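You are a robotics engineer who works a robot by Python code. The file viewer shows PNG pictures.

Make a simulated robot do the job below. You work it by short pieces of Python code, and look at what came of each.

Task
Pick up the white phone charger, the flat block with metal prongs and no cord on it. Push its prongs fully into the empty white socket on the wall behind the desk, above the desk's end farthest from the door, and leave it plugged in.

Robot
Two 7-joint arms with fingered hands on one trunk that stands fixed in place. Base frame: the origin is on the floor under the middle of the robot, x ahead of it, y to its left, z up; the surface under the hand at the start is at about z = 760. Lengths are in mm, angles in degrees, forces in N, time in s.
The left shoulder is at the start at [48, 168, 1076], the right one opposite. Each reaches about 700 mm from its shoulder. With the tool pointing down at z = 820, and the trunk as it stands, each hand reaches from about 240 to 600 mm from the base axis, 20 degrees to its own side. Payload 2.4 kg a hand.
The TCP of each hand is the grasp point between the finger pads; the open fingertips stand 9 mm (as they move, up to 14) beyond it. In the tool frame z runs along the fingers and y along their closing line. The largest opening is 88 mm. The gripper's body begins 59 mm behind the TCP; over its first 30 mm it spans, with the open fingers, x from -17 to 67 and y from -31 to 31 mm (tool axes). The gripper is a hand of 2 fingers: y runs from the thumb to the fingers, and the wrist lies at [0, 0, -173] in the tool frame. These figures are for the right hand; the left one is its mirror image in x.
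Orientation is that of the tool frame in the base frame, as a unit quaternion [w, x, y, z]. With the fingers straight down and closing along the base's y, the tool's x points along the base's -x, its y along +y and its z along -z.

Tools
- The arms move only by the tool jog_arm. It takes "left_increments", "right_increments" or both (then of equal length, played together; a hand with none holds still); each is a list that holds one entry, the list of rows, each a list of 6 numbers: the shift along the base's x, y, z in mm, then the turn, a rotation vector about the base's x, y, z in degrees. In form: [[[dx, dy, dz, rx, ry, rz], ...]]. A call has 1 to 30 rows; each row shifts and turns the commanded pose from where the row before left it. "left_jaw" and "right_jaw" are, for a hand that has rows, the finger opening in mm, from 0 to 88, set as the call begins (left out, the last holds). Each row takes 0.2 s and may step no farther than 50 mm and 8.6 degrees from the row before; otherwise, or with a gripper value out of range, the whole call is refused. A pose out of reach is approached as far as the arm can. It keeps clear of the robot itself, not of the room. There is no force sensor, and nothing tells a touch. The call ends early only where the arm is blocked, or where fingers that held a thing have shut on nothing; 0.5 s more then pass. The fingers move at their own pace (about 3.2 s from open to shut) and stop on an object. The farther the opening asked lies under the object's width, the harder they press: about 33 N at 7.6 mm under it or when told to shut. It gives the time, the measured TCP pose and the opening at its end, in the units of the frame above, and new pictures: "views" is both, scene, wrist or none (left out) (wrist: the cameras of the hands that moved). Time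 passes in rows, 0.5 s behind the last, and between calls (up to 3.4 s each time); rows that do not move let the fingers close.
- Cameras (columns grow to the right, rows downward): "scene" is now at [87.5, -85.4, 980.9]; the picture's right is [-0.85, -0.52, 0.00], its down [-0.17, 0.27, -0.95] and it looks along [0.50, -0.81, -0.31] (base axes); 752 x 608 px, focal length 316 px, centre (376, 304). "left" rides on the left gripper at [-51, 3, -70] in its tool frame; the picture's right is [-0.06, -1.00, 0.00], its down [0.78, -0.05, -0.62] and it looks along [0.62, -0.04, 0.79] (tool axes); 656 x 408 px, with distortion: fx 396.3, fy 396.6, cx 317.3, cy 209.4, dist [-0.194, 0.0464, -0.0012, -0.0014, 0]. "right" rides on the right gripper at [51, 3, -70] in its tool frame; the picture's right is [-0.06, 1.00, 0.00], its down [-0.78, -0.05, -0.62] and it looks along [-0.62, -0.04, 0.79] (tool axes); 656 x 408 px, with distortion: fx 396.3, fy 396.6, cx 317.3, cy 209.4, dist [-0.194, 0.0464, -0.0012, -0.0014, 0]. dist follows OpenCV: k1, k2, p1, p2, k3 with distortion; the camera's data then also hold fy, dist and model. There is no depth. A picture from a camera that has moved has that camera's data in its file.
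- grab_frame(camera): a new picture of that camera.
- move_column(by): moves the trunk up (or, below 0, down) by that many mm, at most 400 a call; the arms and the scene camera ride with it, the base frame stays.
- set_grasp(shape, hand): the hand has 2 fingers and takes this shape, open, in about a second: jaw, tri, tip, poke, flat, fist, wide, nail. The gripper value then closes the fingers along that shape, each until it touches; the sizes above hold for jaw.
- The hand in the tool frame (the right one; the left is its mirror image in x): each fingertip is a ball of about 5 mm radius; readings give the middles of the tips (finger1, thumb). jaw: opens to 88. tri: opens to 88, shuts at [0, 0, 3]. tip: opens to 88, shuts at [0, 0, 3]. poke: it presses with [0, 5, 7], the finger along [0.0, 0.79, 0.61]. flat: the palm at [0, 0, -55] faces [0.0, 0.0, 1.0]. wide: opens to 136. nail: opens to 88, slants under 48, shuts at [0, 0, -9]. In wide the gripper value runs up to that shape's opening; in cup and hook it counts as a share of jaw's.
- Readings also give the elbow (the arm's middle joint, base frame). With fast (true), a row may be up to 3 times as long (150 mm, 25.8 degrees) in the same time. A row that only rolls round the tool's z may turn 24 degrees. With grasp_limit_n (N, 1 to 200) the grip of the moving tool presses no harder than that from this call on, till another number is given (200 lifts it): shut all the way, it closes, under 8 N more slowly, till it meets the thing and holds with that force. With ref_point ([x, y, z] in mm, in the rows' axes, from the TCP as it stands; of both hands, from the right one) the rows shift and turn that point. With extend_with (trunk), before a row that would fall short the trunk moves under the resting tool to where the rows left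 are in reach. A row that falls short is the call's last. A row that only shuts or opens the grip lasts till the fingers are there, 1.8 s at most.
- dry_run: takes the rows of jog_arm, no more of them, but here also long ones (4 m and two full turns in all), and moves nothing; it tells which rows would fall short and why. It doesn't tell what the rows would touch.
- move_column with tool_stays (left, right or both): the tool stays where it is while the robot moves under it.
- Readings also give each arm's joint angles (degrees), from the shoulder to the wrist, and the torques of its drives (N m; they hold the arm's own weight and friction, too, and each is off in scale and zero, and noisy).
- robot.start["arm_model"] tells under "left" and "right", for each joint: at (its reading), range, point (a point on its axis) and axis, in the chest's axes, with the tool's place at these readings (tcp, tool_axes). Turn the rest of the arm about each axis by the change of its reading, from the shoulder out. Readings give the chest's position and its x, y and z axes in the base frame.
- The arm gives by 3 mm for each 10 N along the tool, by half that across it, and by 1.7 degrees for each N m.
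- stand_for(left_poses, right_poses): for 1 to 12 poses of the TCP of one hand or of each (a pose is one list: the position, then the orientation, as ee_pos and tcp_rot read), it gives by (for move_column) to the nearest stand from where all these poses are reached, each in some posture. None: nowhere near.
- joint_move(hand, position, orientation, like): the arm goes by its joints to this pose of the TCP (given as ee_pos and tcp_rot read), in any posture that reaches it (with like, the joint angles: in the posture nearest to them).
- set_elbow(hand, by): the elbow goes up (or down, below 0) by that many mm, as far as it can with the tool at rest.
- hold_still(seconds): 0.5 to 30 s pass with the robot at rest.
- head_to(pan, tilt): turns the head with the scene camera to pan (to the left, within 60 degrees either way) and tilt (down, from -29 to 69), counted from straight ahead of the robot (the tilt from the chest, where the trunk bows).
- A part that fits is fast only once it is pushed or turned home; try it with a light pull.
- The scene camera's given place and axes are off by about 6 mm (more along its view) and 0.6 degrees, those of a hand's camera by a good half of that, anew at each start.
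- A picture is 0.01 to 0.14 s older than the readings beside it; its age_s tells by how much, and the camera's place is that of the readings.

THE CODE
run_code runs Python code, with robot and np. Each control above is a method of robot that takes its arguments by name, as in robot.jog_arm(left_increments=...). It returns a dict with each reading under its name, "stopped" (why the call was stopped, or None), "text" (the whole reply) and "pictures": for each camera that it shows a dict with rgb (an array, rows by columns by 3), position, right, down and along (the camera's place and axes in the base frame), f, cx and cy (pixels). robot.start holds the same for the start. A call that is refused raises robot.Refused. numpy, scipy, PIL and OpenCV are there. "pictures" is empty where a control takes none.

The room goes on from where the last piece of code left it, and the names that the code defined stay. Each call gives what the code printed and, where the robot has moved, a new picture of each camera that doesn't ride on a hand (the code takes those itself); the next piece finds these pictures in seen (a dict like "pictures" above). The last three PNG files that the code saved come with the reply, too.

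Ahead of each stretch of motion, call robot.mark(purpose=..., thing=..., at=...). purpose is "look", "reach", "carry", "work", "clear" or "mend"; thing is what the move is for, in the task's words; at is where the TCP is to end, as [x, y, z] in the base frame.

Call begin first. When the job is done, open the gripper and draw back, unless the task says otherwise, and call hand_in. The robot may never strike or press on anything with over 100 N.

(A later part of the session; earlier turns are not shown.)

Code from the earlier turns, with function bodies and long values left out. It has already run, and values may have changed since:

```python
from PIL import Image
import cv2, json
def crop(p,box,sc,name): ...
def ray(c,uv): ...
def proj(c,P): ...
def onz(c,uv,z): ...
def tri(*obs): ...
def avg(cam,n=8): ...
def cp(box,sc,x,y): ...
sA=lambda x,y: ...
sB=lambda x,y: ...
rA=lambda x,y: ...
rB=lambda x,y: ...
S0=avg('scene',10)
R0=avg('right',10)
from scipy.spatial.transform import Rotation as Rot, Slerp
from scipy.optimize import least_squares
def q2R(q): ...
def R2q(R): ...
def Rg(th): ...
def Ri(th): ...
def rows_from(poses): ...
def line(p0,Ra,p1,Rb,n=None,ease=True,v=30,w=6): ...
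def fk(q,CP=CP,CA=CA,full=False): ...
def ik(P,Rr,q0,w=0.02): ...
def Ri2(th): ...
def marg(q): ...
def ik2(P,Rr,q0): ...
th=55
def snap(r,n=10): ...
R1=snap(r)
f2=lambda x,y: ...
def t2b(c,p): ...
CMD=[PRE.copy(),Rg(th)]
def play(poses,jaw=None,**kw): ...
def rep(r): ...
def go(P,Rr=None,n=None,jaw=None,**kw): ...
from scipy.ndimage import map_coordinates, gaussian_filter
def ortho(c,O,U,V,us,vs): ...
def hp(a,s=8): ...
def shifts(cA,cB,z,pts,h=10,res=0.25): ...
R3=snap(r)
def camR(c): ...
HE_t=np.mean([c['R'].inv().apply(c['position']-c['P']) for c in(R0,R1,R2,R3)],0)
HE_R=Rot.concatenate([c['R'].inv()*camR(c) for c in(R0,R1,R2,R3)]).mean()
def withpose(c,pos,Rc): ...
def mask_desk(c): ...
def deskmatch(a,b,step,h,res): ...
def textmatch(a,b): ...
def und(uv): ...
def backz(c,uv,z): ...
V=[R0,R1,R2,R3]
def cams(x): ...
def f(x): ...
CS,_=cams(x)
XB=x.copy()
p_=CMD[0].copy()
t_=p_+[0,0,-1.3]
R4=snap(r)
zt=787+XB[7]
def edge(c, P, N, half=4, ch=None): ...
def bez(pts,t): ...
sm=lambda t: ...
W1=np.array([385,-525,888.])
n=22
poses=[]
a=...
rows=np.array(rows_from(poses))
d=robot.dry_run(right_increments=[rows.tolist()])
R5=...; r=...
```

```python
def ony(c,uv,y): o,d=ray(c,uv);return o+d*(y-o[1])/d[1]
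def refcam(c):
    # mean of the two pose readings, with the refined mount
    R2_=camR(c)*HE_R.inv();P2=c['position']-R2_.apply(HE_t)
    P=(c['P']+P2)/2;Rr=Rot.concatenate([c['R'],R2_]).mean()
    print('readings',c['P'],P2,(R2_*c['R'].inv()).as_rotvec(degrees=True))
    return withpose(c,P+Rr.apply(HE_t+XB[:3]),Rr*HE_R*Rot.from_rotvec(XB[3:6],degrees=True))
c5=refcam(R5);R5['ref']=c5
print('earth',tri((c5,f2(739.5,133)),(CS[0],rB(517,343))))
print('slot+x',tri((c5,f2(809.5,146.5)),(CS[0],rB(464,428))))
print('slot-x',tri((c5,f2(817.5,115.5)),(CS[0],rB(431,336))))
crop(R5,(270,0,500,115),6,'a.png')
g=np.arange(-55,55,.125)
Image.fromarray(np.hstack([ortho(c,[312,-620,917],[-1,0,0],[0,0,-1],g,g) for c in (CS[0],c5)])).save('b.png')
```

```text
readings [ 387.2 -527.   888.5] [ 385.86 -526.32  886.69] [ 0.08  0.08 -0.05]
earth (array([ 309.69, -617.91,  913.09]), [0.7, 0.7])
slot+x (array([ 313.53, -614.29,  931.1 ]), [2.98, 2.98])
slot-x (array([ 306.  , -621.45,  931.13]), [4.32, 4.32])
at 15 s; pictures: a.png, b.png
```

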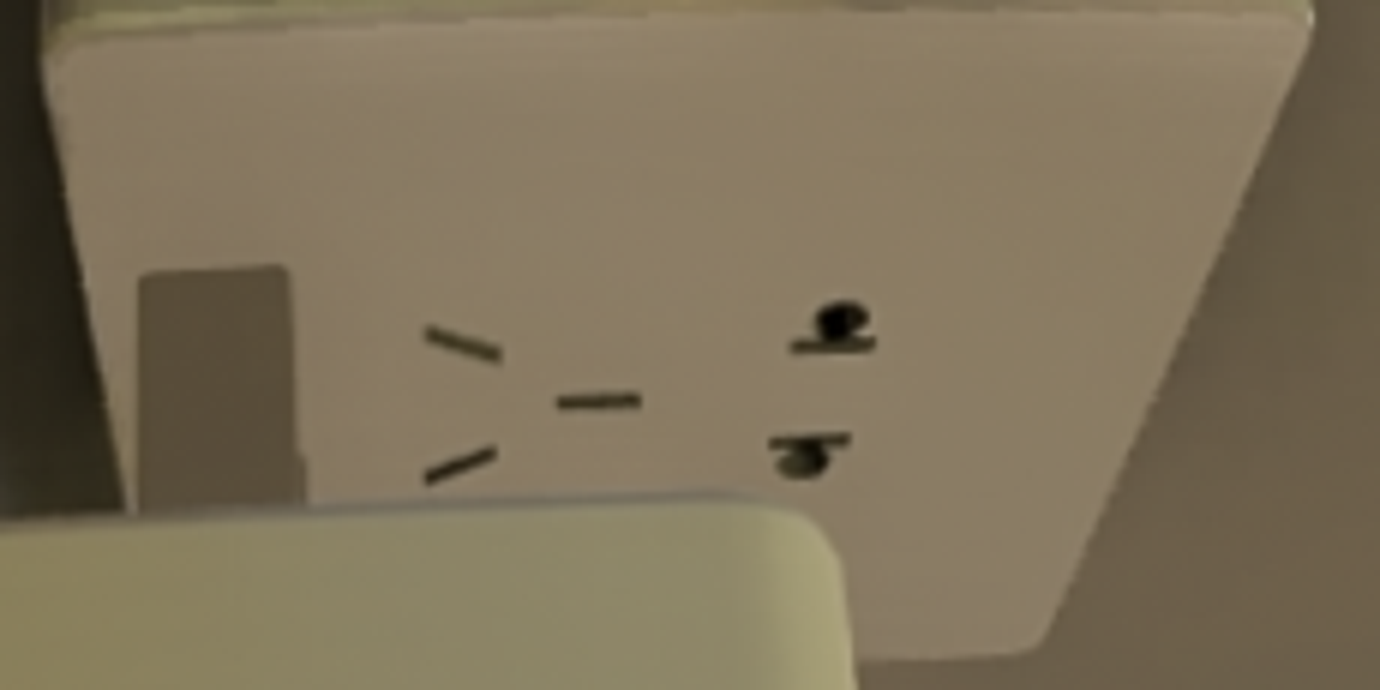

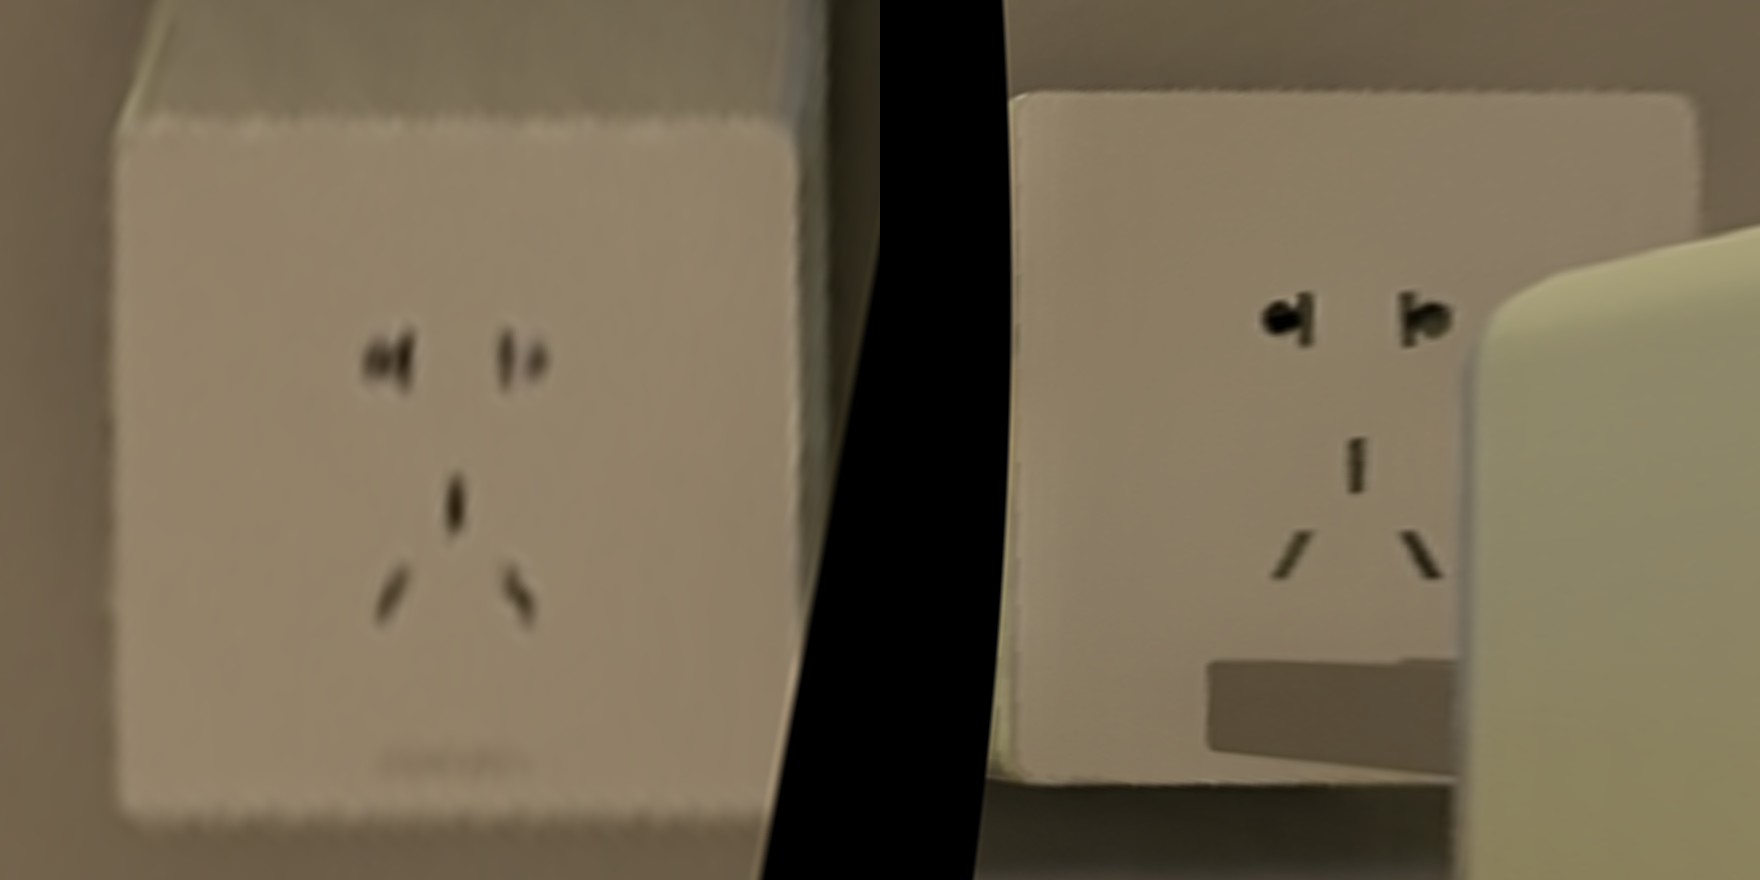

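```python
ID=dict(R1);ID.update(position=np.zeros(3),right=np.array([1.,0,0]),down=np.array([0,1.,0]),along=np.array([0,0,1.]))
def objcam(c,Ro,to):
    # camera dict in the object's frame, given the object's pose in the camera frame
    return withpose(c,Ro.inv().apply(-np.array(to)),Ro.inv())
c3=CS[3]
# charger frame: origin at the middle of the front face, axes as lying on the desk
ys=np.arange(-372,-331,4.)
sl=np.array([onz(c3,edge(c3,[388.9+22.8,y,zt-3.9],([1,0,0],[0,1,0]))[0],zt-3.9) for y in ys])
sr=np.array([onz(c3,edge(c3,[388.9-22.8,y,zt-3.9],([-1,0,0],[0,1,0]))[0],zt-3.9) for y in ys])
xs=np.array([-16,-13,-10,-7,7,10,13,16.])+388.9
fr=np.array([onz(c3,edge(c3,[x_,-378.2,zt-.3],([0,-1,0],[1,0,0]))[0],zt-.3) for x_ in xs])
bk=np.array([onz(c3,edge(c3,[x_,-327,zt-.8],([0,1,0],[1,0,0]))[0],zt-.8) for x_ in xs])
print(sl[:,0],sr[:,0],fr[:,1],bk[:,1],sep='\n')
print('yaw',[np.degrees(np.polyfit(a[:,1],a[:,0],1)[0]) for a in(sl,sr)],[-np.degrees(np.polyfit(a[:,0],a[:,1],1)[0]) for a in(fr,bk)])
def st(a):
    a=a.astype(float);lo,hi=np.percentile(a,[.5,99.5]);return np.clip((a-lo)/(hi-lo)*255,0,255).astype(np.uint8)
ims=[]
for c in (R3,R4,R5):
    cc=withpose(c,c3['position'],camR(c3))
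    ims.append(st(ortho(cc,[388.9,-355,zt],[-1,0,0],[0,1,0],np.arange(-28,28,.1),np.arange(-38,33,.1))))
Image.fromarray(np.hstack(ims)).save('a.png')
Image.fromarray(st(R5['rgb'][36:96,276:346])).resize((70*14,60*14),Image.BICUBIC).save('b.png')
```

```text
[411.65 411.65 411.7  411.74 411.7  411.68 411.7  411.72 411.72 411.76
 411.76]
[366.1  366.12 366.1  366.08 366.1  366.16 366.16 366.14 366.16 366.18
 366.18]
[-378.12 -378.1  -378.1  -378.15 -378.1  -378.07 -378.12 -378.17]
[-326.93 -326.96 -326.93 -326.95 -326.98 -326.96 -327.   -326.96]
yaw [np.float64(0.12698449922675986), np.float64(0.12720846592345125)] [np.float64(0.025714253055176026), np.float64(0.0802528283860424)]
at 15 s; pictures: a.png, b.png
```

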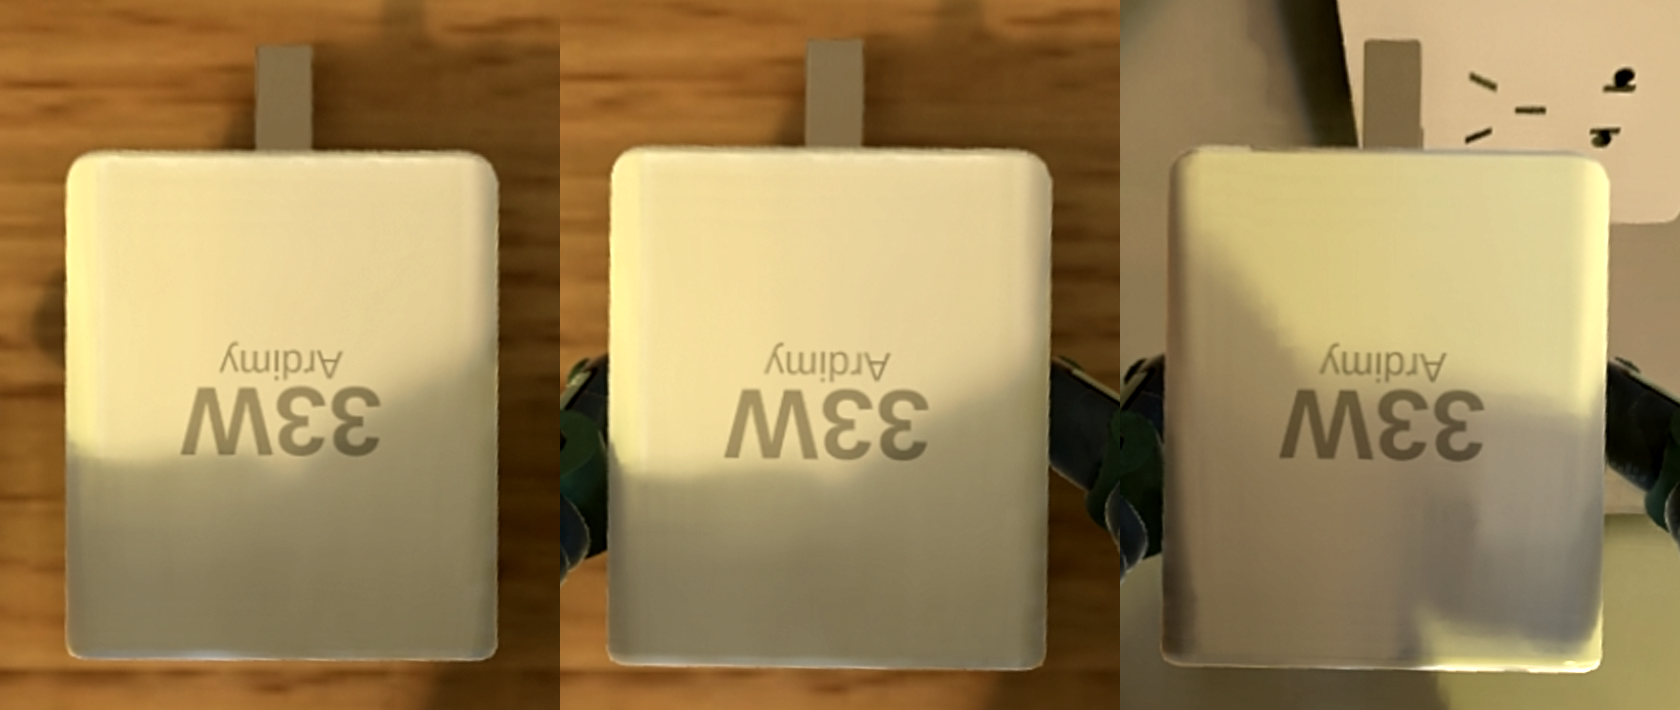

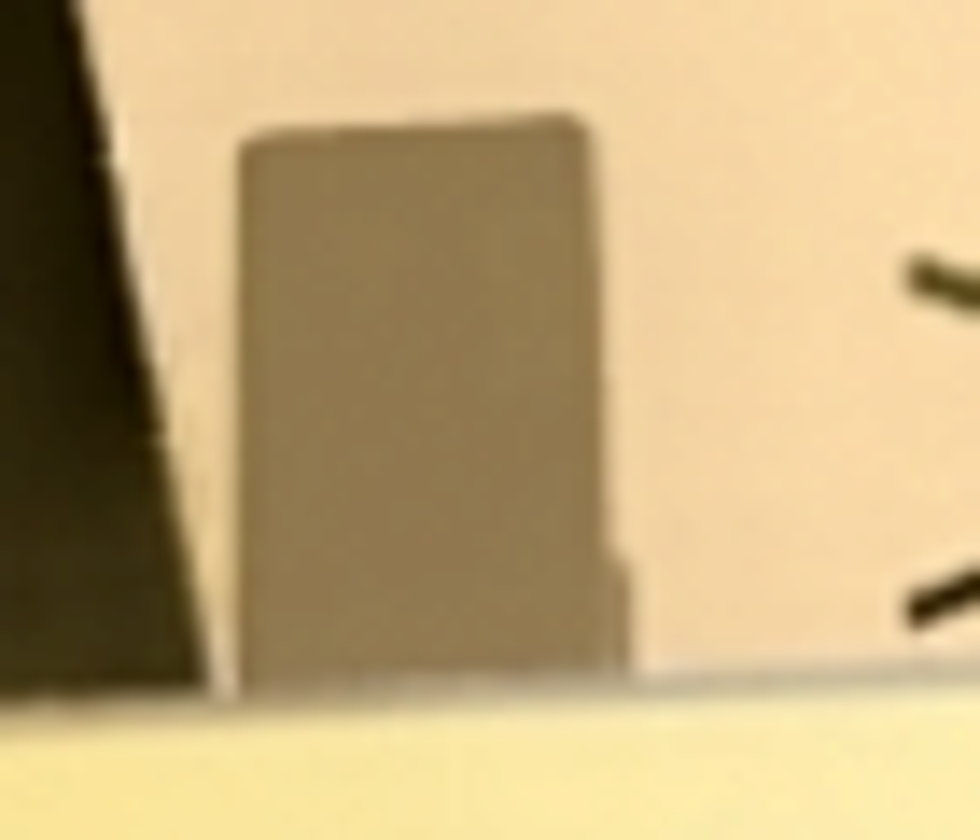

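```python
O3=np.array([388.89,-378.12,zt-14.1]);Q3=Rot.from_euler('z',-0.1,degrees=True)
ref3=withpose(R3,Q3.inv().apply(c3['position']-O3),Q3.inv()*camR(c3))
def campose(c): return camR(c).inv(),camR(c).inv().apply(-c['position'])
def pert(c,x):  # move the object by x (own frame)
    Rd=Rot.from_rotvec(x[3:6],degrees=True);return withpose(c,Rd.inv().apply(c['position']-x[:3]),Rd.inv()*camR(c))
X_,Y_,Z_=np.eye(3)
CH=[([sg*22.8,y,10.2],(sg*X_,Y_),'side') for sg in(1,-1) for y in np.arange(5,48,3.)]
CH+=[([x_,0,13.8],(-Y_,X_),'front') for x_ in np.arange(-15,15.1,2.5)]+[([x_,51.16,13.3],(Y_,X_),'back') for x_ in np.arange(-15,15.1,2.5)]
TX=[(x_,y) for x_ in(-7.5,-2.5,2.5,7.5) for y in(25.,28.5)]+[(-3.5,21),(3.5,21)]
def textobs(c):
    out=[]
    for x_,y in TX:
        h=2.6;res=.1
        a=hp(ortho(ref3,[x_,y,14.1],X_,Y_,np.arange(-h-2,h+2-.01,res),np.arange(-h-2,h+2-.01,res)),6)[20:-20,20:-20]
        b=hp(ortho(c,[x_,y,14.1],X_,Y_,np.arange(-h-3,h+3-.01,res),np.arange(-h-3,h+3-.01,res)),6)
        m=cv2.matchTemplate(b,np.ascontiguousarray(a),cv2.TM_CCOEFF_NORMED);j,i=np.unravel_index(m.argmax(),m.shape)
        if m.max()<.7 or min(i,j)<1 or max(i,j)>=m.shape[0]-1: continue
        di=.5*(m[j,i-1]-m[j,i+1])/(m[j,i-1]-2*m[j,i]+m[j,i+1]);dj=.5*(m[j-1,i]-m[j+1,i])/(m[j-1,i]-2*m[j,i]+m[j+1,i])
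        uv=proj(c,[x_+(i+di)*res-3,y+(j+dj)*res-3,14.1])[0]
        out+=[([x_,y,14.1],uv,np.array([1.,0]),.15,'text'),([x_,y,14.1],uv,np.array([0,1.]),.15,'text')]
    return out
def solve(c,obs,prior=None):
    P=np.array([o[0] for o in obs]);U=np.array([o[1] for o in obs]);N=np.array([o[2] for o in obs]);S=np.array([o[3] for o in obs])
    def f(x):
        cc=pert(c,x);e=((proj(cc,P)-U)*N).sum(1)/S
        return e if prior is None else np.r_[e,prior(cc)]
    so=least_squares(f,np.zeros(6),loss='soft_l1');so=least_squares(f,so.x,loss='cauchy',f_scale=1.5)
    return pert(c,so.x),so.fun[:len(S)]*S,np.sqrt(np.diag(np.linalg.pinv(so.jac.T@so.jac)))
def summ(obs,e):
    k=np.array([o[4] for o in obs]);return {str(n_):(int((k==n_).sum()),round(float(np.median(e[k==n_])),2),round(float(np.median(np.abs(e[k==n_]))),2)) for n_ in np.unique(k)}
def fitch(pic,init,extra=[]):
    c=withpose(pic,init['position'],camR(init))
    c,_,_=solve(c,textobs(c),lambda cc:(camR(cc)*camR(init).inv()).as_rotvec(degrees=True)/np.array([.2,.2,2]))
    for it in range(3):
        obs=textobs(c)
        for P,N,k in CH+extra:
            uv,m,g=edge(c,P,N,half=3 if it==0 else 1.6)
            if g>3: obs.append((P,uv,m,.3 if k in('side','prong','tip') else .5,k))
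        c,e,sd=solve(c,obs)
    print('charger',summ(obs,e),'sd',sd);return c
def intool(c):
    Ro,to=campose(c);Hr=HE_R*Rot.from_rotvec(XB[3:6],degrees=True);return HE_t+XB[:3]+Hr.apply(to),Hr*Ro
for pic in (R3,R4,R5):
    pic['ch']=fitch(pic,ref3);t_,R_=intool(pic['ch']);print(Rg(th).apply(t_),(Rg(th)*R_).as_rotvec(degrees=True),pic['ch']['position'])
c=R5['ch']
print('tip',[onz(c,edge(c,[x_,-16.2,7.1],(-Y_,X_))[0],7.1) for x_ in(-1.5,0,1.5)])
print('sides',[[onz(c,edge(c,[sg*3.15,y,7.1],(sg*X_,Y_))[0],7.1)[0].round(2) for y in(-15,-13,-11,-9)] for sg in(1,-1)])
print('far corner',onz(c,cp((276,36),14,627,557),-5.6),onz(c,cp((276,36),14,631,640),-5.6))
```

```text
charger {'back': (13, -0.11, 0.11), 'front': (13, -0.01, 0.01), 'side': (30, 0.0, 0.09), 'text': (20, 0.0, 0.01)} sd [0.03 0.03 0.05 0.1  0.08 0.05]
[ -1.17 -22.86  -4.07] [ 0.03 -0.06 -0.08] [-3.11 49.49 85.68]
charger {'back': (13, 0.01, 0.11), 'front': (13, -0.01, 0.09), 'side': (30, 0.01, 0.08), 'text': (20, -0.0, 0.01)} sd [0.03 0.03 0.05 0.11 0.08 0.05]
[ -0.13 -22.15  -2.47] [-0.19  0.11 -0.6 ] [-4.84 48.4  84.26]
charger {'back': (13, -0.0, 0.1), 'front': (13, 0.45, 0.65), 'side': (30, -0.05, 0.21), 'text': (20, 0.02, 0.06)} sd [0.04 0.05 0.08 0.17 0.1  0.06]
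[  0.11 -21.77  -2.96] [ 1.03  0.46 -0.86] [-5.83 49.79 83.67]
tip [array([ -1.48, -17.12,   7.1 ]), array([  0.03, -17.09,   7.1 ]), array([  1.54, -17.18,   7.1 ])]
sides [[np.float64(3.2), np.float64(3.17), np.float64(3.17), np.float64(3.17)], [np.float64(-3.08), np.float64(-3.13), np.float64(-3.1), np.float64(-3.08)]]
far corner [ -2.99 -17.05  -5.6 ] [ -3.01 -15.07  -5.6 ]
at 15 s; pictures: none, as the robot has not moved
```

```python
for pic in (R3,R4):
    c=pic['ch'];print('tip',[onz(c,edge(c,[x_,-16.2,7.1],(-Y_,X_),ch=[-.4,0,1])[0],7.1)[1].round(2) for x_ in(-1.5,0,1.5)],[onz(c,edge(c,[x_,-16.2,7.1],(-Y_,X_))[0],7.1)[1].round(2) for x_ in(-1.5,0,1.5)])
CH0=list(CH)
CH=[o for o in CH0 if o[2]!='front']
PL=16.1
PR=[([x_,-PL,7.1],(-Y_,X_),'tip') for x_ in(-1.8,-1.2,-.6,0,.6,1.2,1.8)]+[([sg*3.14,y,7.1],(sg*X_,Y_),'prong') for sg in(1,-1) for y in(-14.5,-13,-11.5,-10)]
c=fitch(R5,R4['ch'],PR);t_,R_=intool(c);print(Rg(th).apply(t_),(Rg(th)*R_).as_rotvec(degrees=True),c['position'])
print('far corner',onz(c,cp((276,36),14,627,557),-5.6),onz(c,cp((276,36),14,631,640),-5.6))
def overlay(pic,items,box,sc,name,stretch=True):
    a=pic['rgb'][box[1]:box[3],box[0]:box[2]];a=st(a) if stretch else a
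    im=np.ascontiguousarray(cv2.resize(a,None,fx=sc,fy=sc,interpolation=cv2.INTER_CUBIC))
    for c,P,col in items:
        P=np.array(P,float);P=np.concatenate([np.linspace(a,b,8) for a,b in zip(P[:-1],P[1:])])
        q=((proj(c,P)-box[:2]+.5)*sc-.5)*16
        cv2.polylines(im,[q.round().astype(np.int32)],False,col,1,cv2.LINE_AA,4)
    if name: Image.fromarray(im).save(name)
    return im
def chl(c):
    o=[(c,[[sg*22.8,2,10.2],[sg*22.8,49,10.2]],(255,0,0)) for sg in(1,-1)]+[(c,[[-17,0,13.8],[17,0,13.8]],(255,0,0)),(c,[[-17,51.16,13.3],[17,51.16,13.3]],(255,0,0))]
    return o+[(c,[[3.14,-6 if z>0 else -14,z],[3.14,-PL,z],[-3.14,-PL,z],[-3.14,-6 if z>0 else -14,z]],(255,0,0)) for z in(7.1,-5.6)]
overlay(R5,chl(c),(180,30,450,355),4,'a.png');overlay(R5,chl(c),(266,30,356,100),12,'b.png')
R5['ch']=c
for P,N,k in CH0+PR:
    uv,m,g=edge(c,P,N,half=3);print(k,P,round(float((uv-proj(c,P)[0])@m),2),round(float(g),1),end=' | ')
```

```text
tip [np.float64(-16.2), np.float64(-16.14), np.float64(-16.23)] [np.float64(-16.14), np.float64(-16.07), np.float64(-16.23)]
tip [np.float64(-16.2), np.float64(-16.14), np.float64(-16.23)] [np.float64(-16.14), np.float64(-16.11), np.float64(-16.23)]
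charger {'back': (13, -0.11, 0.19), 'prong': (8, 0.2, 0.2), 'side': (30, 0.08, 0.28), 'text': (20, 0.01, 0.03), 'tip': (7, -0.1, 0.1)} sd [0.03 0.02 0.04 0.06 0.1  0.04]
[  0.11 -22.09  -2.34] [-0.28  0.44 -0.88] [-5.8  48.18 84.17]
far corner [ -3.02 -15.87  -5.6 ] [ -3.04 -13.95  -5.6 ]
side [22.8, np.float64(5.0), 10.2] -0.3 15.2 | side [22.8, np.float64(8.0), 10.2] -0.5 18.1 | side [22.8, np.float64(11.0), 10.2] -0.6 14.5 | side [22.8, np.float64(14.0), 10.2] -0.7 11.8 | side [22.8, np.float64(17.0), 10.2] -0.5 11.3 | side [22.8, np.float64(20.0), 10.2] 0.2 33.7 | side [22.8, np.float64(23.0), 10.2] 0.2 35.0 | side [22.8, np.float64(26.0), 10.2] 0.2 28.5 | side [22.8, np.float64(29.0), 10.2] 1.3 13.8 | side [22.8, np.float64(32.0), 10.2] 0.1 16.9 | side [22.8, np.float64(35.0), 10.2] 0.1 25.3 | side [22.8, np.float64(38.0), 10.2] 0.3 25.1 | side [22.8, np.float64(41.0), 10.2] -0.1 21.0 | side [22.8, np.float64(44.0), 10.2] -0.5 21.6 | side [22.8, np.float64(47.0), 10.2] -0.9 13.1 | side [-22.8, np.float64(5.0), 10.2] -0.3 49.6 | side [-22.8, np.float64(8.0), 10.2] -0.2 53.6 | side [-22.8, np.float64(11.0), 10.2] -0.2 51.2 | side [-22.8, np.float64(14.0), 10.2] -0.2 53.1 | side [-22.8, np.float64(17.0), 10.2] 0.0 51.4 | side [-22.8, np.float64(20.0), 10.2] -0.1 107.4 | side [-22.8, np.float64(23.0), 10.2] 0.0 76.0 | side [-22.8, np.float64(26.0), 10.2] 0.0 80.4 | side [-22.8, np.float64(29.0), 10.2] -0.1 45.2 | side [-22.8, np.float64(32.0), 10.2] 0.2 4.3 | side [-22.8, np.float64(35.0), 10.2] 0.4 14.1 | side [-22.8, np.float64(38.0), 10.2] -0.8 6.3 | side [-22.8, np.float64(41.0), 10.2] -1.3 9.5 | side [-22.8, np.float64(44.0), 10.2] -1.3 13.7 | side [-22.8, np.float64(47.0), 10.2] 0.0 36.3 | front [np.float64(-15.0), 0, 13.8] -2.4 17.7 | front [np.float64(-12.5), 0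, 13.8] -2.4 16.1 | front [np.float64(-10.0), 0, 13.8] -2.4 15.8 | front [np.float64(-7.5), 0, 13.8] 2.1 18.6 | front [np.float64(-5.0), 0, 13.8] -2.4 15.2 | front [np.float64(-2.5), 0, 13.8] -1.7 20.7 | front [np.float64(0.0), 0, 13.8] -2.0 22.4 | front [np.float64(2.5), 0, 13.8] -1.9 21.8 | front [np.float64(5.0), 0, 13.8] -0.1 40.0 | front [np.float64(7.5), 0, 13.8] -0.1 26.5 | front [np.float64(10.0), 0, 13.8] -2.2 27.2 | front [np.float64(12.5), 0, 13.8] -2.0 29.5 | front [np.float64(15.0), 0, 13.8] 0.1 26.9 | back [np.float64(-15.0), 51.16, 13.3] 0.1 58.3 | back [np.float64(-12.5), 51.16, 13.3] -0.2 47.0 | back [np.float64(-10.0), 51.16, 13.3] 0.0 71.8 | back [np.float64(-7.5), 51.16, 13.3] 0.2 74.5 | back [np.float64(-5.0), 51.16, 13.3] 0.1 80.0 | back [np.float64(-2.5), 51.16, 13.3] 0.0 38.1 | back [np.float64(0.0), 51.16, 13.3] -0.1 31.8 | back [np.float64(2.5), 51.16, 13.3] 0.4 43.2 | back [np.float64(5.0), 51.16, 13.3] 0.2 36.3 | back [np.float64(7.5), 51.16, 13.3] 0.2 21.7 | back [np.float64(10.0), 51.16, 13.3] 0.3 22.8 | back [np.float64(12.5), 51.16, 13.3] 0.3 30.2 | back [np.float64(15.0), 51.16, 13.3] 0.1 23.5 | tip [-1.8, -16.1, 7.1] 0.1 36.8 | tip [-1.2, -16.1, 7.1] 0.0 36.4 | tip [-0.6, -16.1, 7.1] -0.1 38.3 | tip [0, -16.1, 7.1] 0.0 41.1 | tip [0.6, -16.1, 7.1] 0.1 43.5 | tip [1.2, -16.1, 7.1] 0.1 42.1 | tip [1.8, -16.1, 7.1] 0.2 39.6 | prong [3.14, -14.5, 7.1] -0.2 42.6 | prong [3.14, -13, 7.1] -0.2 39.9 | prong [3.14, -11.5, 7.1] -0.2 37.0 | prong [3.14, -10, 7.1] -0.3 35.7 | prong [-3.14, -14.5, 7.1] -0.2 33.0 | prong [-3.14, -13, 7.1] 0.0 35.1 | prong [-3.14, -11.5, 7.1] 0.0 37.7 | prong [-3.14, -10, 7.1] -0.1 36.2 |
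at 15 s; pictures: a.png, b.png
```

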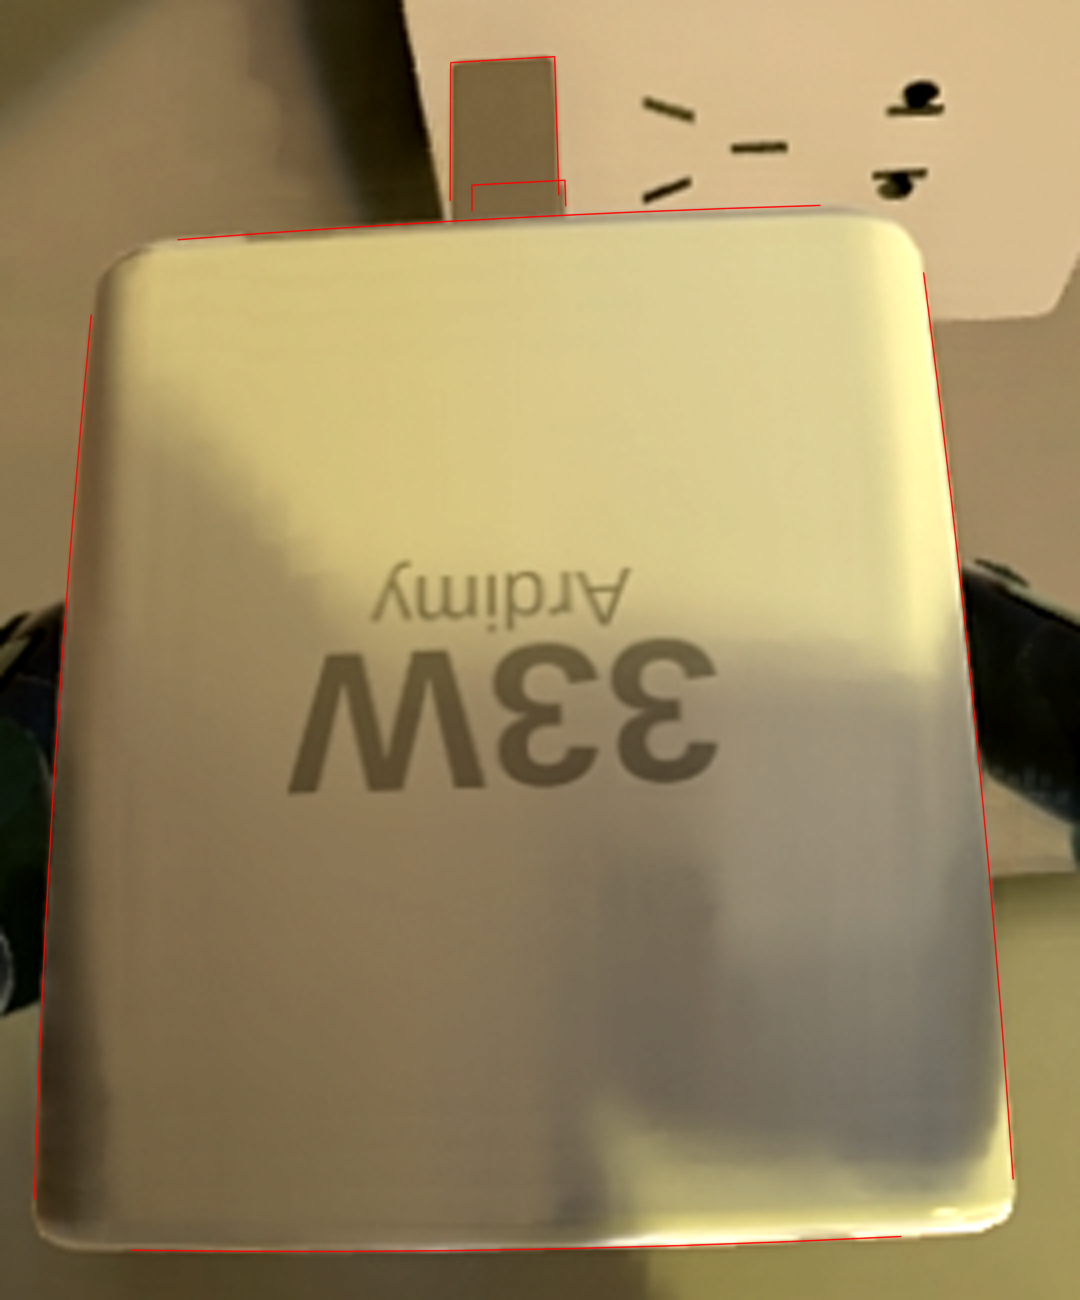

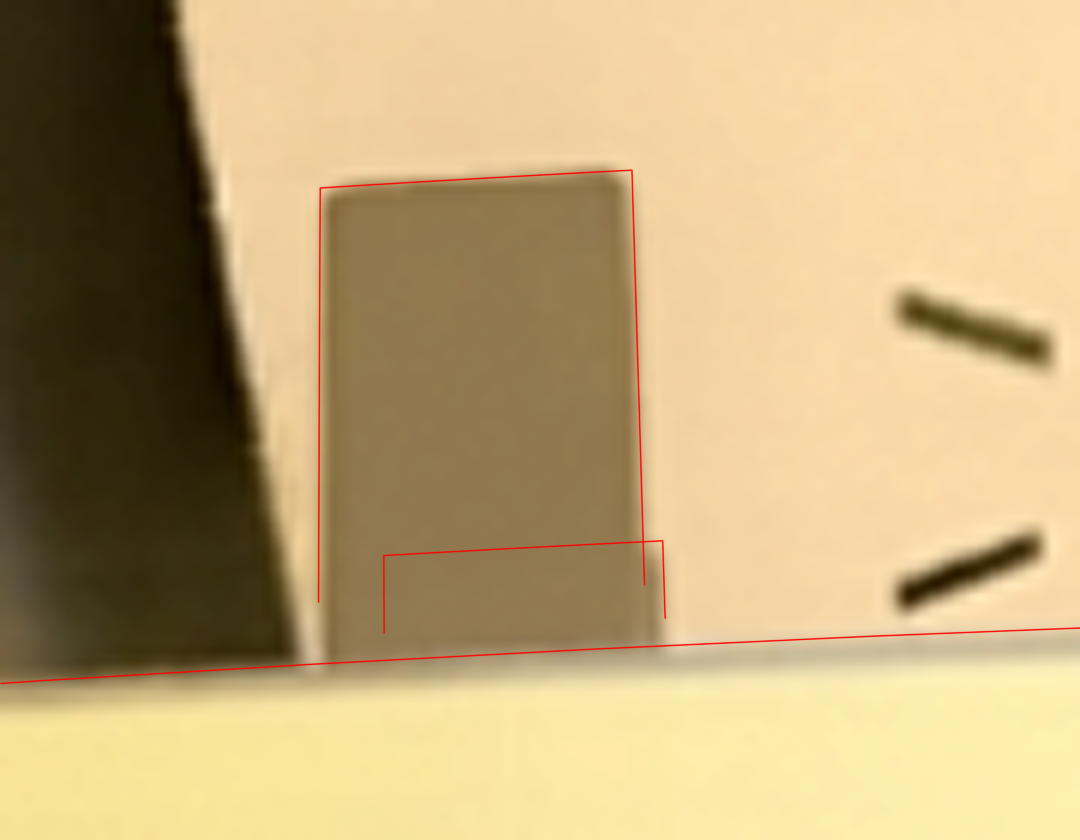

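```python
def sockmodel(m,plate=True):
    sx,sw,sh,ez,ax,az,ang,rx,rr,pz,pw=m;o=[]
    def slot(cx,cz,a,ts,k,sides=(1,-1)):
        T=np.array([np.sin(a),0,np.cos(a)]);N=np.array([np.cos(a),0,-np.sin(a)]);C=np.array([cx,0,cz])
        for sg in(1,-1):
            for t in (ts if sg in sides else (-2.6,2.6)): o.append((C+sg*sw*N+t*T,(sg*N,T),k))
            o.append((C+sg*sh*T,(sg*T,N),k+'end'))
    ts=(-2.4,-1.2,0,1.2,2.4)
    slot(sx,0,0,ts,'near',(-1,));slot(-sx,0,0,ts,'far',(1,));slot(0,ez,0,ts,'earth')
    slot(ax,az,-np.radians(ang),ts,'angN');slot(-ax,az,np.radians(ang),ts,'angF')
    for sg in(1,-1):
        for a in np.radians([-90,-45,0,45,90]):
            N=np.array([sg*np.cos(a),0,np.sin(a)]);o.append((np.array([sg*rx,0,0])+rr*N,(N,np.cross(N,Y_)),'round'))
    if plate:
      for t in np.arange(-38,39,4.):
        o.append((np.array([t,0,pz+pw]),(Z_,X_),'ptop'));o.append((np.array([t,0,pz-pw]),(-Z_,X_),'pbot'));o.append((np.array([-pw,0,pz+t]),(-X_,Z_),'pfar'))
    return o
def edge2(c,P,N,half,wid=(-1,0,1),sign=0):
    a=proj(c,P)[0];n=proj(c,np.array(P)+0.1*np.array(N[0]))[0]-a;t=proj(c,np.array(P)+0.1*np.array(N[1]))[0]-a
    t/=np.linalg.norm(t);m=np.array([t[1],-t[0]]);m*=np.sign(m@n)
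    ss=np.arange(-half-2,half+2.01,.05);pr=0;img=c['rgb'].astype(np.float32).mean(2)
    for k in wid:
        q=a+ss[:,None]*m+k*t;x0,y0=np.maximum(q.min(0).astype(int)-4,0)
        pr=pr+map_coordinates(img[y0:y0+30,x0:x0+30],[q[:,1]-y0,q[:,0]-x0],order=3,mode='nearest')/len(wid)
    g=gaussian_filter(pr,8,order=1,mode='nearest')[40:-40];g=g*sign if sign else np.abs(g)
    i=g.argmax();return a+ss[40+i]*m,m,(g[i]*20 if 0<i<len(g)-1 else 0)
def occl(ch):
    m=np.zeros((408,656),np.uint8)
    for pts in ([[x_,y,z] for x_,z in((22.8,10.2),(-22.8,10.2),(18,14),(-18,14)) for y in(0,25,51)],[[x_,y,z] for x_ in(3.2,-3.2) for y in(0,-PL) for z in(7.1,-7.1)]):
        cv2.fillConvexPoly(m,cv2.convexHull(proj(ch,pts).round().astype(np.int32)),1)
    m[165:]=1;m[0]=1;m[:,0]=1;m[:,-1]=1
    return cv2.dilate(m,np.ones((7,7),np.uint8))
def sockobs(c,m,oc,half):
    obs=[];idx=[]
    for i,(P,N,k) in enumerate(sockmodel(m)):
        u,v=proj(c,P)[0].round().astype(int)
        if not(0<=u<656 and 0<=v<408) or oc[v,u]: continue
        uv,n_,g=edge2(c,P,N,half,wid=(0,) if k.endswith('end') or k=='round' else (-1,0,1),sign=0 if k[0]=='p' else 1)
        if g>3: obs.append((P,uv,n_,.5 if k[0]=='p' else .25,k));idx.append(i)
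    return obs,idx
SM=np.array([6.35,.95,3.4,-18.3,7.9,-29.5,30,9.5,2.3,-14.9,43.])
SO=np.array([307.4,-620,932.1])
c=withpose(R5,c5['position']-SO,camR(c5));oc=occl(R5['ch'])
for it in range(3):
    obs,idx=sockobs(c,SM,oc,2)
    U=np.array([o[1] for o in obs]);N=np.array([o[2] for o in obs]);S=np.array([o[3] for o in obs])
    def f(x):
        mo=sockmodel(np.r_[x[6:],43]);return ((proj(pert(c,x[:6]),[mo[i][0] for i in idx])-U)*N).sum(1)/S
    so=least_squares(f,np.r_[np.zeros(6),SM[:-1]],loss='soft_l1');c=pert(c,so.x[:6]);SM=np.r_[so.x[6:],43]
print(SM,summ(obs,so.fun*S),np.sqrt(np.diag(np.linalg.inv(so.jac.T@so.jac))))
R5['so']=c
def inbase(c,cb):
    Ro,to=campose(c);return cb['position']+camR(cb).apply(to),camR(cb)*Ro
t_,R_=inbase(c,c5);print('socket',t_,R_.as_rotvec(degrees=True))
ROLL=Rot.from_euler('y',90,degrees=True)
def rel(pic):
    t_,R_=inbase(pic['ch'],pic['so']);tip=t_+R_.apply([0,-PL,0]);rv=(R_*ROLL.inv()).as_rotvec(degrees=True)
    print('tip mid in socket',tip,'face',t_,'rot',rv);return tip,t_,rv
rel(R5)
t_,R_=inbase(R5['ch'],c5);print('charger in base',t_,(R_*ROLL.inv()).as_rotvec(degrees=True))
```

```text
[  6.41   0.87   3.43 -18.15   8.05 -29.25  29.97   9.66   2.14 -14.78
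  43.  ] {'angF': (8, 0.0, 0.04), 'angFend': (1, -0.09, 0.09), 'angN': (10, 0.02, 0.05), 'angNend': (2, -0.03, 0.04), 'earth': (10, -0.02, 0.06), 'earthend': (2, 0.04, 0.04), 'far': (7, 0.15, 0.16), 'farend': (2, -0.06, 0.06), 'near': (7, -0.1, 0.1), 'nearend': (2, 0.09, 0.09), 'pbot': (11, -0.02, 0.06), 'pfar': (3, 0.0, 0.15), 'ptop': (20, -0.0, 0.05), 'round': (10, -0.02, 0.07)} [0.24 0.16 0.08 0.18 0.16 0.25 0.08 0.03 0.05 0.11 0.08 0.1  1.56 0.2
 0.13 0.08]
socket [ 308.22 -619.4   931.91] [-0.2   0.05  0.43]
tip mid in socket [ 76.56  54.13 -44.  ] face [ 76.58  70.23 -44.15] rot [-0.56  0.4  -0.07]
charger in base [ 384.22 -548.75  887.44] [-0.76  0.45  0.36]
at 15 s; pictures: none, as the robot has not moved
```

```python
def tipoff(pic):
    t_,R_=intool(pic['ch']);return t_+R_.apply([0,-PL,0])
def movetip(pic,d,rv=(0,0,0),n=None,**kw):
    tt=tipoff(pic);Rn=Rot.from_rotvec(rv,degrees=True)*CMD[1]
    Pn=CMD[0]+CMD[1].apply(tt)+d-Rn.apply(tt)
    return go(Pn,Rn,n=n,**kw)
def fitso(pic,init,oc,halves=(4,3,2,1.5),rs=.25):
    c=withpose(pic,init['position'],camR(init))
    # coarse search over image shifts
    mo=[o for o in sockmodel(SM,False)];P=np.array([o[0] for o in mo]);Nn=np.array([o[1][0] for o in mo])
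    pin=proj(c,P-.6*Nn);pout=proj(c,P+.6*Nn);g=gaussian_filter(pic['rgb'].astype(float).mean(2),.7);best=(-1e9,0,0)
    for du in range(-14,15):
        for dv in range(-14,15):
            a=np.clip((pin+[du,dv]).round().astype(int),0,[655,407]);b=np.clip((pout+[du,dv]).round().astype(int),0,[655,407])
            ok=(oc[a[:,1],a[:,0]]==0)&(oc[b[:,1],b[:,0]]==0)
            best=max(best,(((g[b[:,1],b[:,0]]-g[a[:,1],a[:,0]])*ok).sum(),du,dv))
    A=np.array([0,0,-15.]);B=ony(c,proj(c,A)[0]+best[1:],0);c=pert(c,np.r_[B-A,0,0,0])
    pr=lambda cc:np.r_[(camR(cc)*camR(init).inv()).as_rotvec(degrees=True)/rs,(cc['position']-init['position'])/3]
    for h in (3,2,1.5):
        obs,idx=sockobs(c,SM,oc,h);c,e,sd=solve(c,obs,pr)
    pic['sobs']=(obs,idx);print('socket',best[1:],summ(obs,e),'sd',sd);return c
def measure(r,prev,extra=PR):
    pic=snap(r);pic['C']=(CMD[0].copy(),CMD[1]);pic['ref']=refcam(pic)
    crop(pic,(0,0,656,408),2,'a.png')
    pic['ch']=fitch(pic,prev['ch'],extra);t_,R_=intool(pic['ch']);print('in hand',Rg(th).apply(t_),(Rg(th)*R_).as_rotvec(degrees=True))
    t_,R_=inbase(prev['so'],prev['ref'])
    init=withpose(pic,R_.inv().apply(pic['ref']['position']-t_),R_.inv()*camR(pic['ref']))
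    pic['so']=fitso(pic,init,occl(pic['ch']));t_,R_=inbase(pic['so'],pic['ref']);print('socket in base',t_,R_.as_rotvec(degrees=True))
    pic['rel']=rel(pic);return pic
def sol_(c):
    sx,sw,sh,ez=SM[:4];return [(c,[[cx-sw,0,cz-sh],[cx+sw,0,cz-sh],[cx+sw,0,cz+sh],[cx-sw,0,cz+sh],[cx-sw,0,cz-sh]],(0,160,255)) for cx,cz in((sx,0),(-sx,0),(0,ez))]
tip,_,rv=rel(R5)
r=movetip(R5,Rot.from_euler('z',.4,degrees=True).apply(np.array([8,12,0])-tip),-rv,n=9)
R6=measure(r,R5)
overlay(R6,chl(R6['ch'])+sol_(R6['so']),(160,0,380,110),7,'b.png');
```

```text
tip mid in socket [ 76.56  54.13 -44.  ] face [ 76.58  70.23 -44.15] rot [-0.56  0.4  -0.07]
t 18.2 stopped None pos [316.9, -567.4, 932.3] err [ 0.21  0.2  -0.08] [-0.14 -0.16 -0.04] open 38.4 [[-0.3, 22.7, 1.9], [0.5, -26.2, 3.3]]
   q [39.7, 26.9, 20.6, 65.6, -81.2, -95.4, 73.9] tau [8.43, 5.41, 0.43, 3.87, -0.26, 0.06, 0.02] elbow [201.4, -298.2, 892.4] chest [30.7, -1.7, 1077.7]
diff 15.637292264466762
readings [ 316.9 -567.4  932.3] [ 316.49 -565.44  932.04] [0.14 0.29 0.07]
charger {'back': (13, -0.07, 0.09), 'prong': (8, 0.1, 0.11), 'side': (30, 0.02, 0.18), 'text': (20, -0.0, 0.02), 'tip': (7, -0.01, 0.01)} sd [0.02 0.02 0.03 0.06 0.09 0.04]
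in hand [  0.03 -22.03  -2.26] [-0.28  0.39 -0.93]
socket (-4, 2) {'angF': (10, -0.25, 0.25), 'angFend': (2, -0.1, 0.41), 'angN': (10, -0.22, 0.22), 'angNend': (2, 0.08, 0.08), 'earth': (10, -0.28, 0.28), 'earthend': (2, -0.22, 0.28), 'near': (7, -0.05, 0.05), 'nearend': (2, 0.25, 0.25), 'pbot': (16, 0.33, 0.47), 'pfar': (2, 0.83, 0.83), 'ptop': (8, -0.17, 0.2), 'round': (5, -0.3, 0.3)} sd [0.11 0.1  0.04 0.12 0.11 0.17]
socket in base [ 308.84 -618.01  931.01] [-0.64  0.47  0.36]
tip mid in socket [ 5.79 13.4   1.25] face [ 5.79 29.5   1.3 ] rot [ 0.19 -0.5  -0.02]
at 18 s; pictures: scene, a.png, b.png
```

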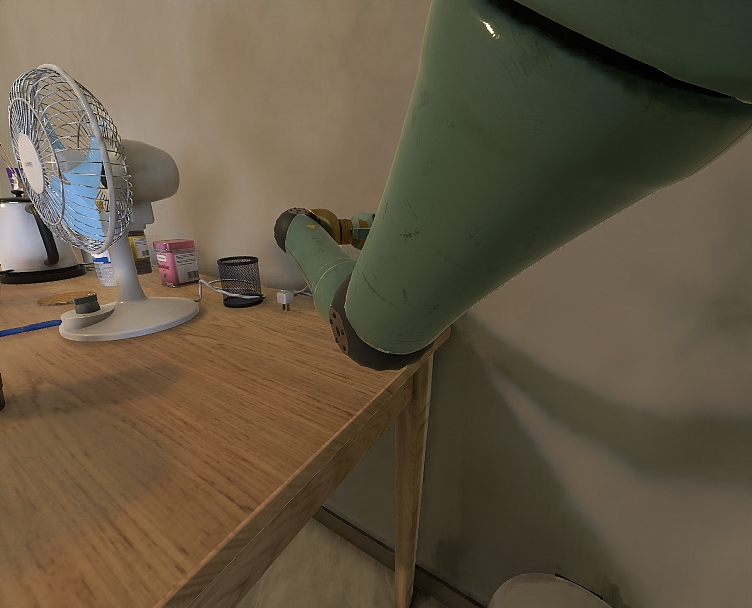

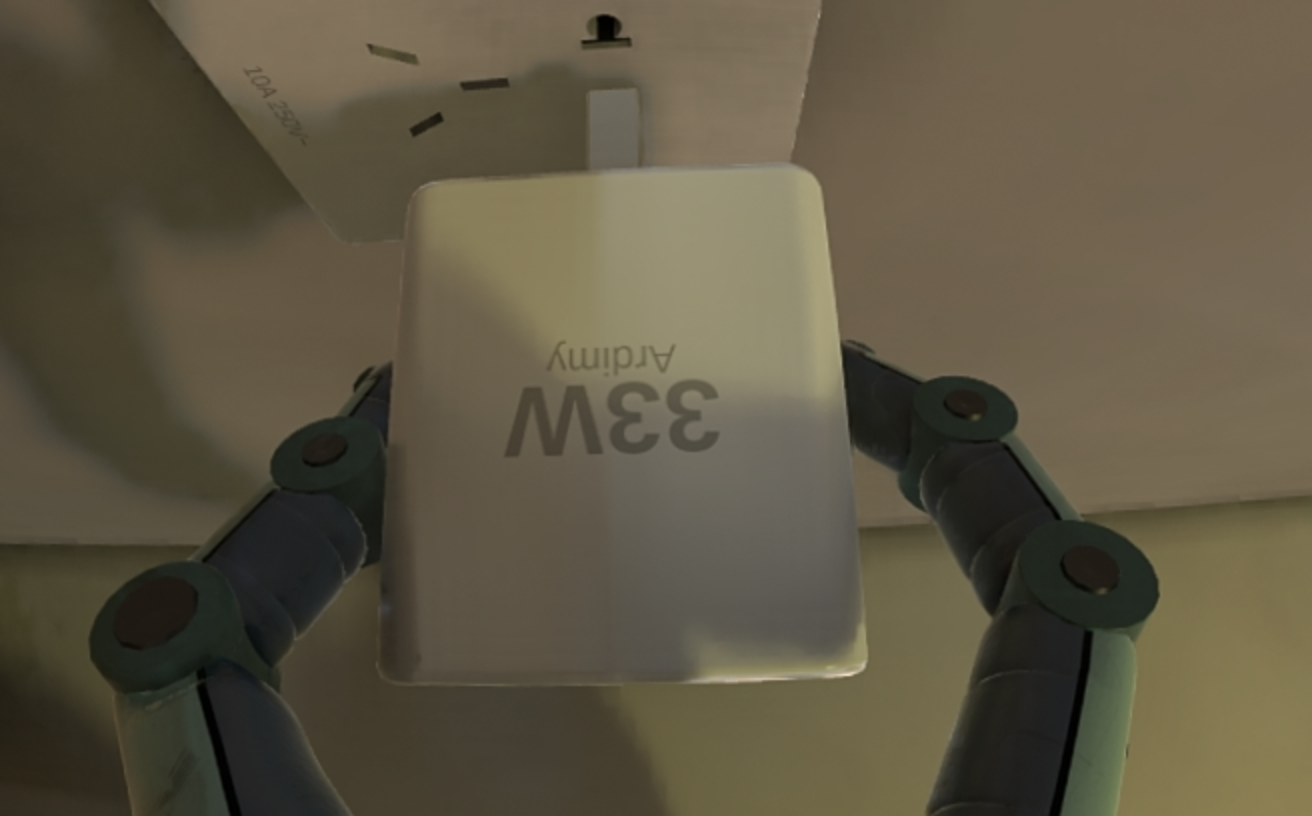

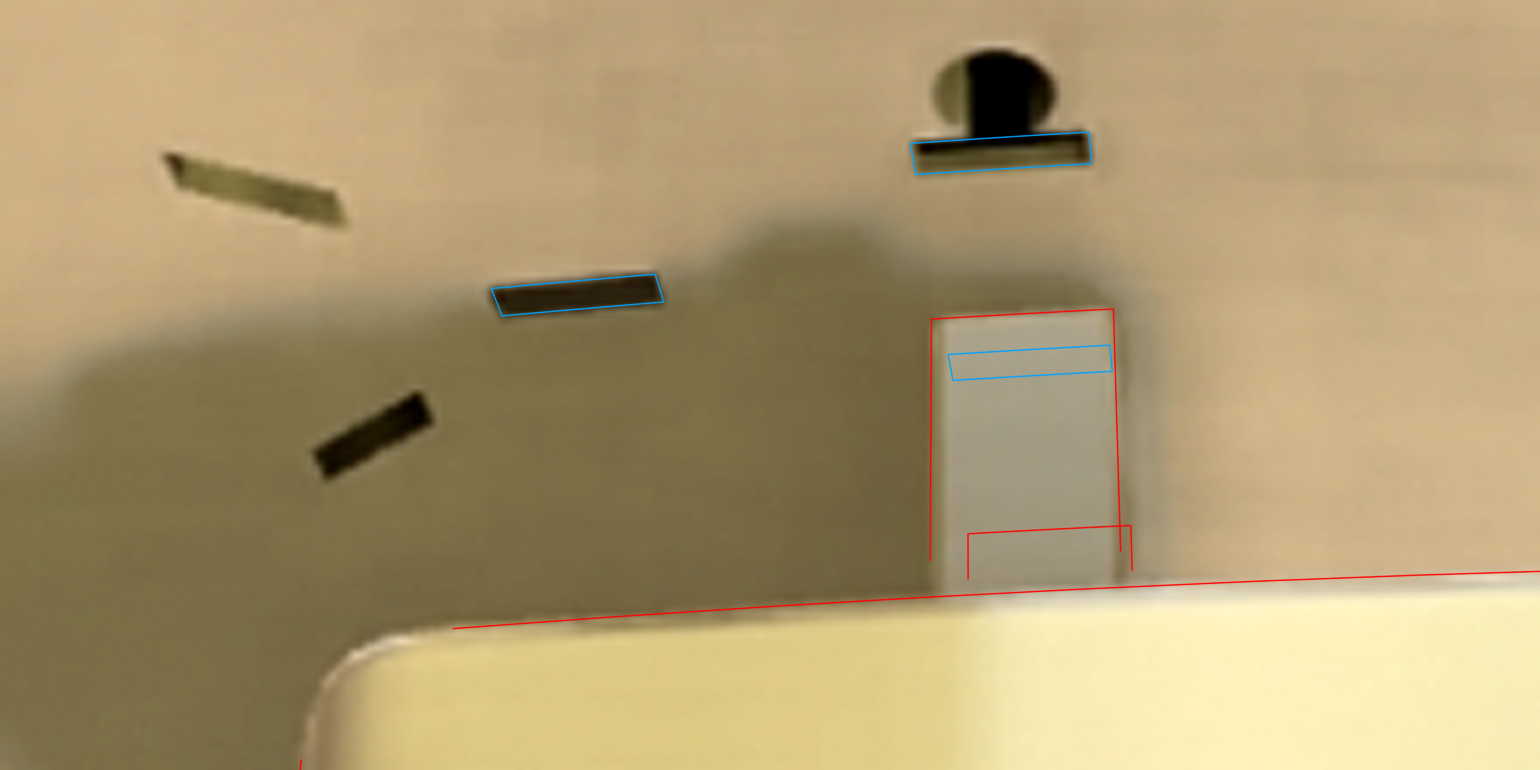

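```python
def smodel(m,c):
    # m: 11 shape numbers, bevel radius, edge bias in px
    mo=sockmodel(m[:11]);rho=m[11];out=[]
    for P,N,k in mo:
        if k[0]=='p':
            d=P-c['position'];al=np.arctan2(d@N[0],-d[1])
            P=P+N[0]*rho*(np.cos(al)-1)+Y_*rho*(np.sin(al)-1)
        out.append(P)
    return np.array(out),np.array([k[0]!='p' for _,_,k in mo])
def joint(pics,m0,std=True,verbose=True):
    n=len(pics)
    def f(x):
        m=x[:13];Ts=x[13:16];Rs=Rot.from_rotvec(x[16:19],degrees=True);res=[]
        for i,p_ in enumerate(pics):
            c=pert(p_['so'],x[19+6*i:25+6*i]);obs,idx=p_['sobs'];P,isl=smodel(m,c)
            U=np.array([o[1] for o in obs]);N=np.array([o[2] for o in obs]);S=np.array([o[3] for o in obs])*.7
            res.append((((proj(c,P[idx])-U)*N).sum(1)+m[12]*isl[idx])/S)
        for i,p_ in enumerate(pics):
            c=pert(p_['so'],x[19+6*i:25+6*i])
            res+=[(Ts+Rs.apply(c['position'])-p_['ref']['position'])/.6,(Rs*camR(c)*camR(p_['ref']).inv()).as_rotvec(degrees=True)/.1]
        res.append([(m[10]-43)/.1,(m[11]-1.2)/1,(m[6]-30)/.5,m[12]/.4,(m[0]-6.35)/(.03 if std else 3),(m[7]-9.5)/(.05 if std else 3)])
        return np.concatenate(res)
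    t_,R_=inbase(pics[-1]['so'],pics[-1]['ref'])
    so=least_squares(f,np.r_[m0,t_,R_.as_rotvec(degrees=True),np.zeros(6*n)],loss='soft_l1',max_nfev=25);x=so.x
    sd=np.sqrt(np.diag(np.linalg.pinv(so.jac.T@so.jac)))
    print('model',x[:13],'\nsd',sd[:13],'\nsock',x[13:19],'cost',so.cost,len(so.fun),'pose sd',sd[-6:]);print('pose res',so.fun[-6-6*n:-6].reshape(n,6))
    return x,[pert(p_['so'],x[19+6*i:25+6*i]) for i,p_ in enumerate(pics)]
for std in (False,True):
    x,cs=joint([R5,R6],np.r_[SM,1.2,0],std)
    rel(dict(ch=R6['ch'],so=cs[-1]))
Image.fromarray(st(ortho(cs[-1],[0,0,-15],-X_,-Z_,np.arange(-15,15,.04),np.arange(-21,21,.04)))).save('a.png')
```

```text
Traceback (most recent call last):
  File "code22", line 30, in <module>
    x,cs=joint([R5,R6],np.r_[SM,1.2,0],std)
         ~~~~~^^^^^^^^^^^^^^^^^^^^^^^^^^^^^
  File "code22", line 25, in joint
    so=least_squares(f,np.r_[m0,t_,R_.as_rotvec(degrees=True),np.zeros(6*n)],loss='soft_l1',max_nfev=25);x=so.x
  File "code22", line 16, in f
    c=pert(p_['so'],x[19+6*i:25+6*i]);obs,idx=p_['sobs'];P,isl=smodel(m,c)
                                              ~~^^^^^^^^
KeyError: 'sobs'
at 18 s; pictures: none, as the robot has not moved
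```

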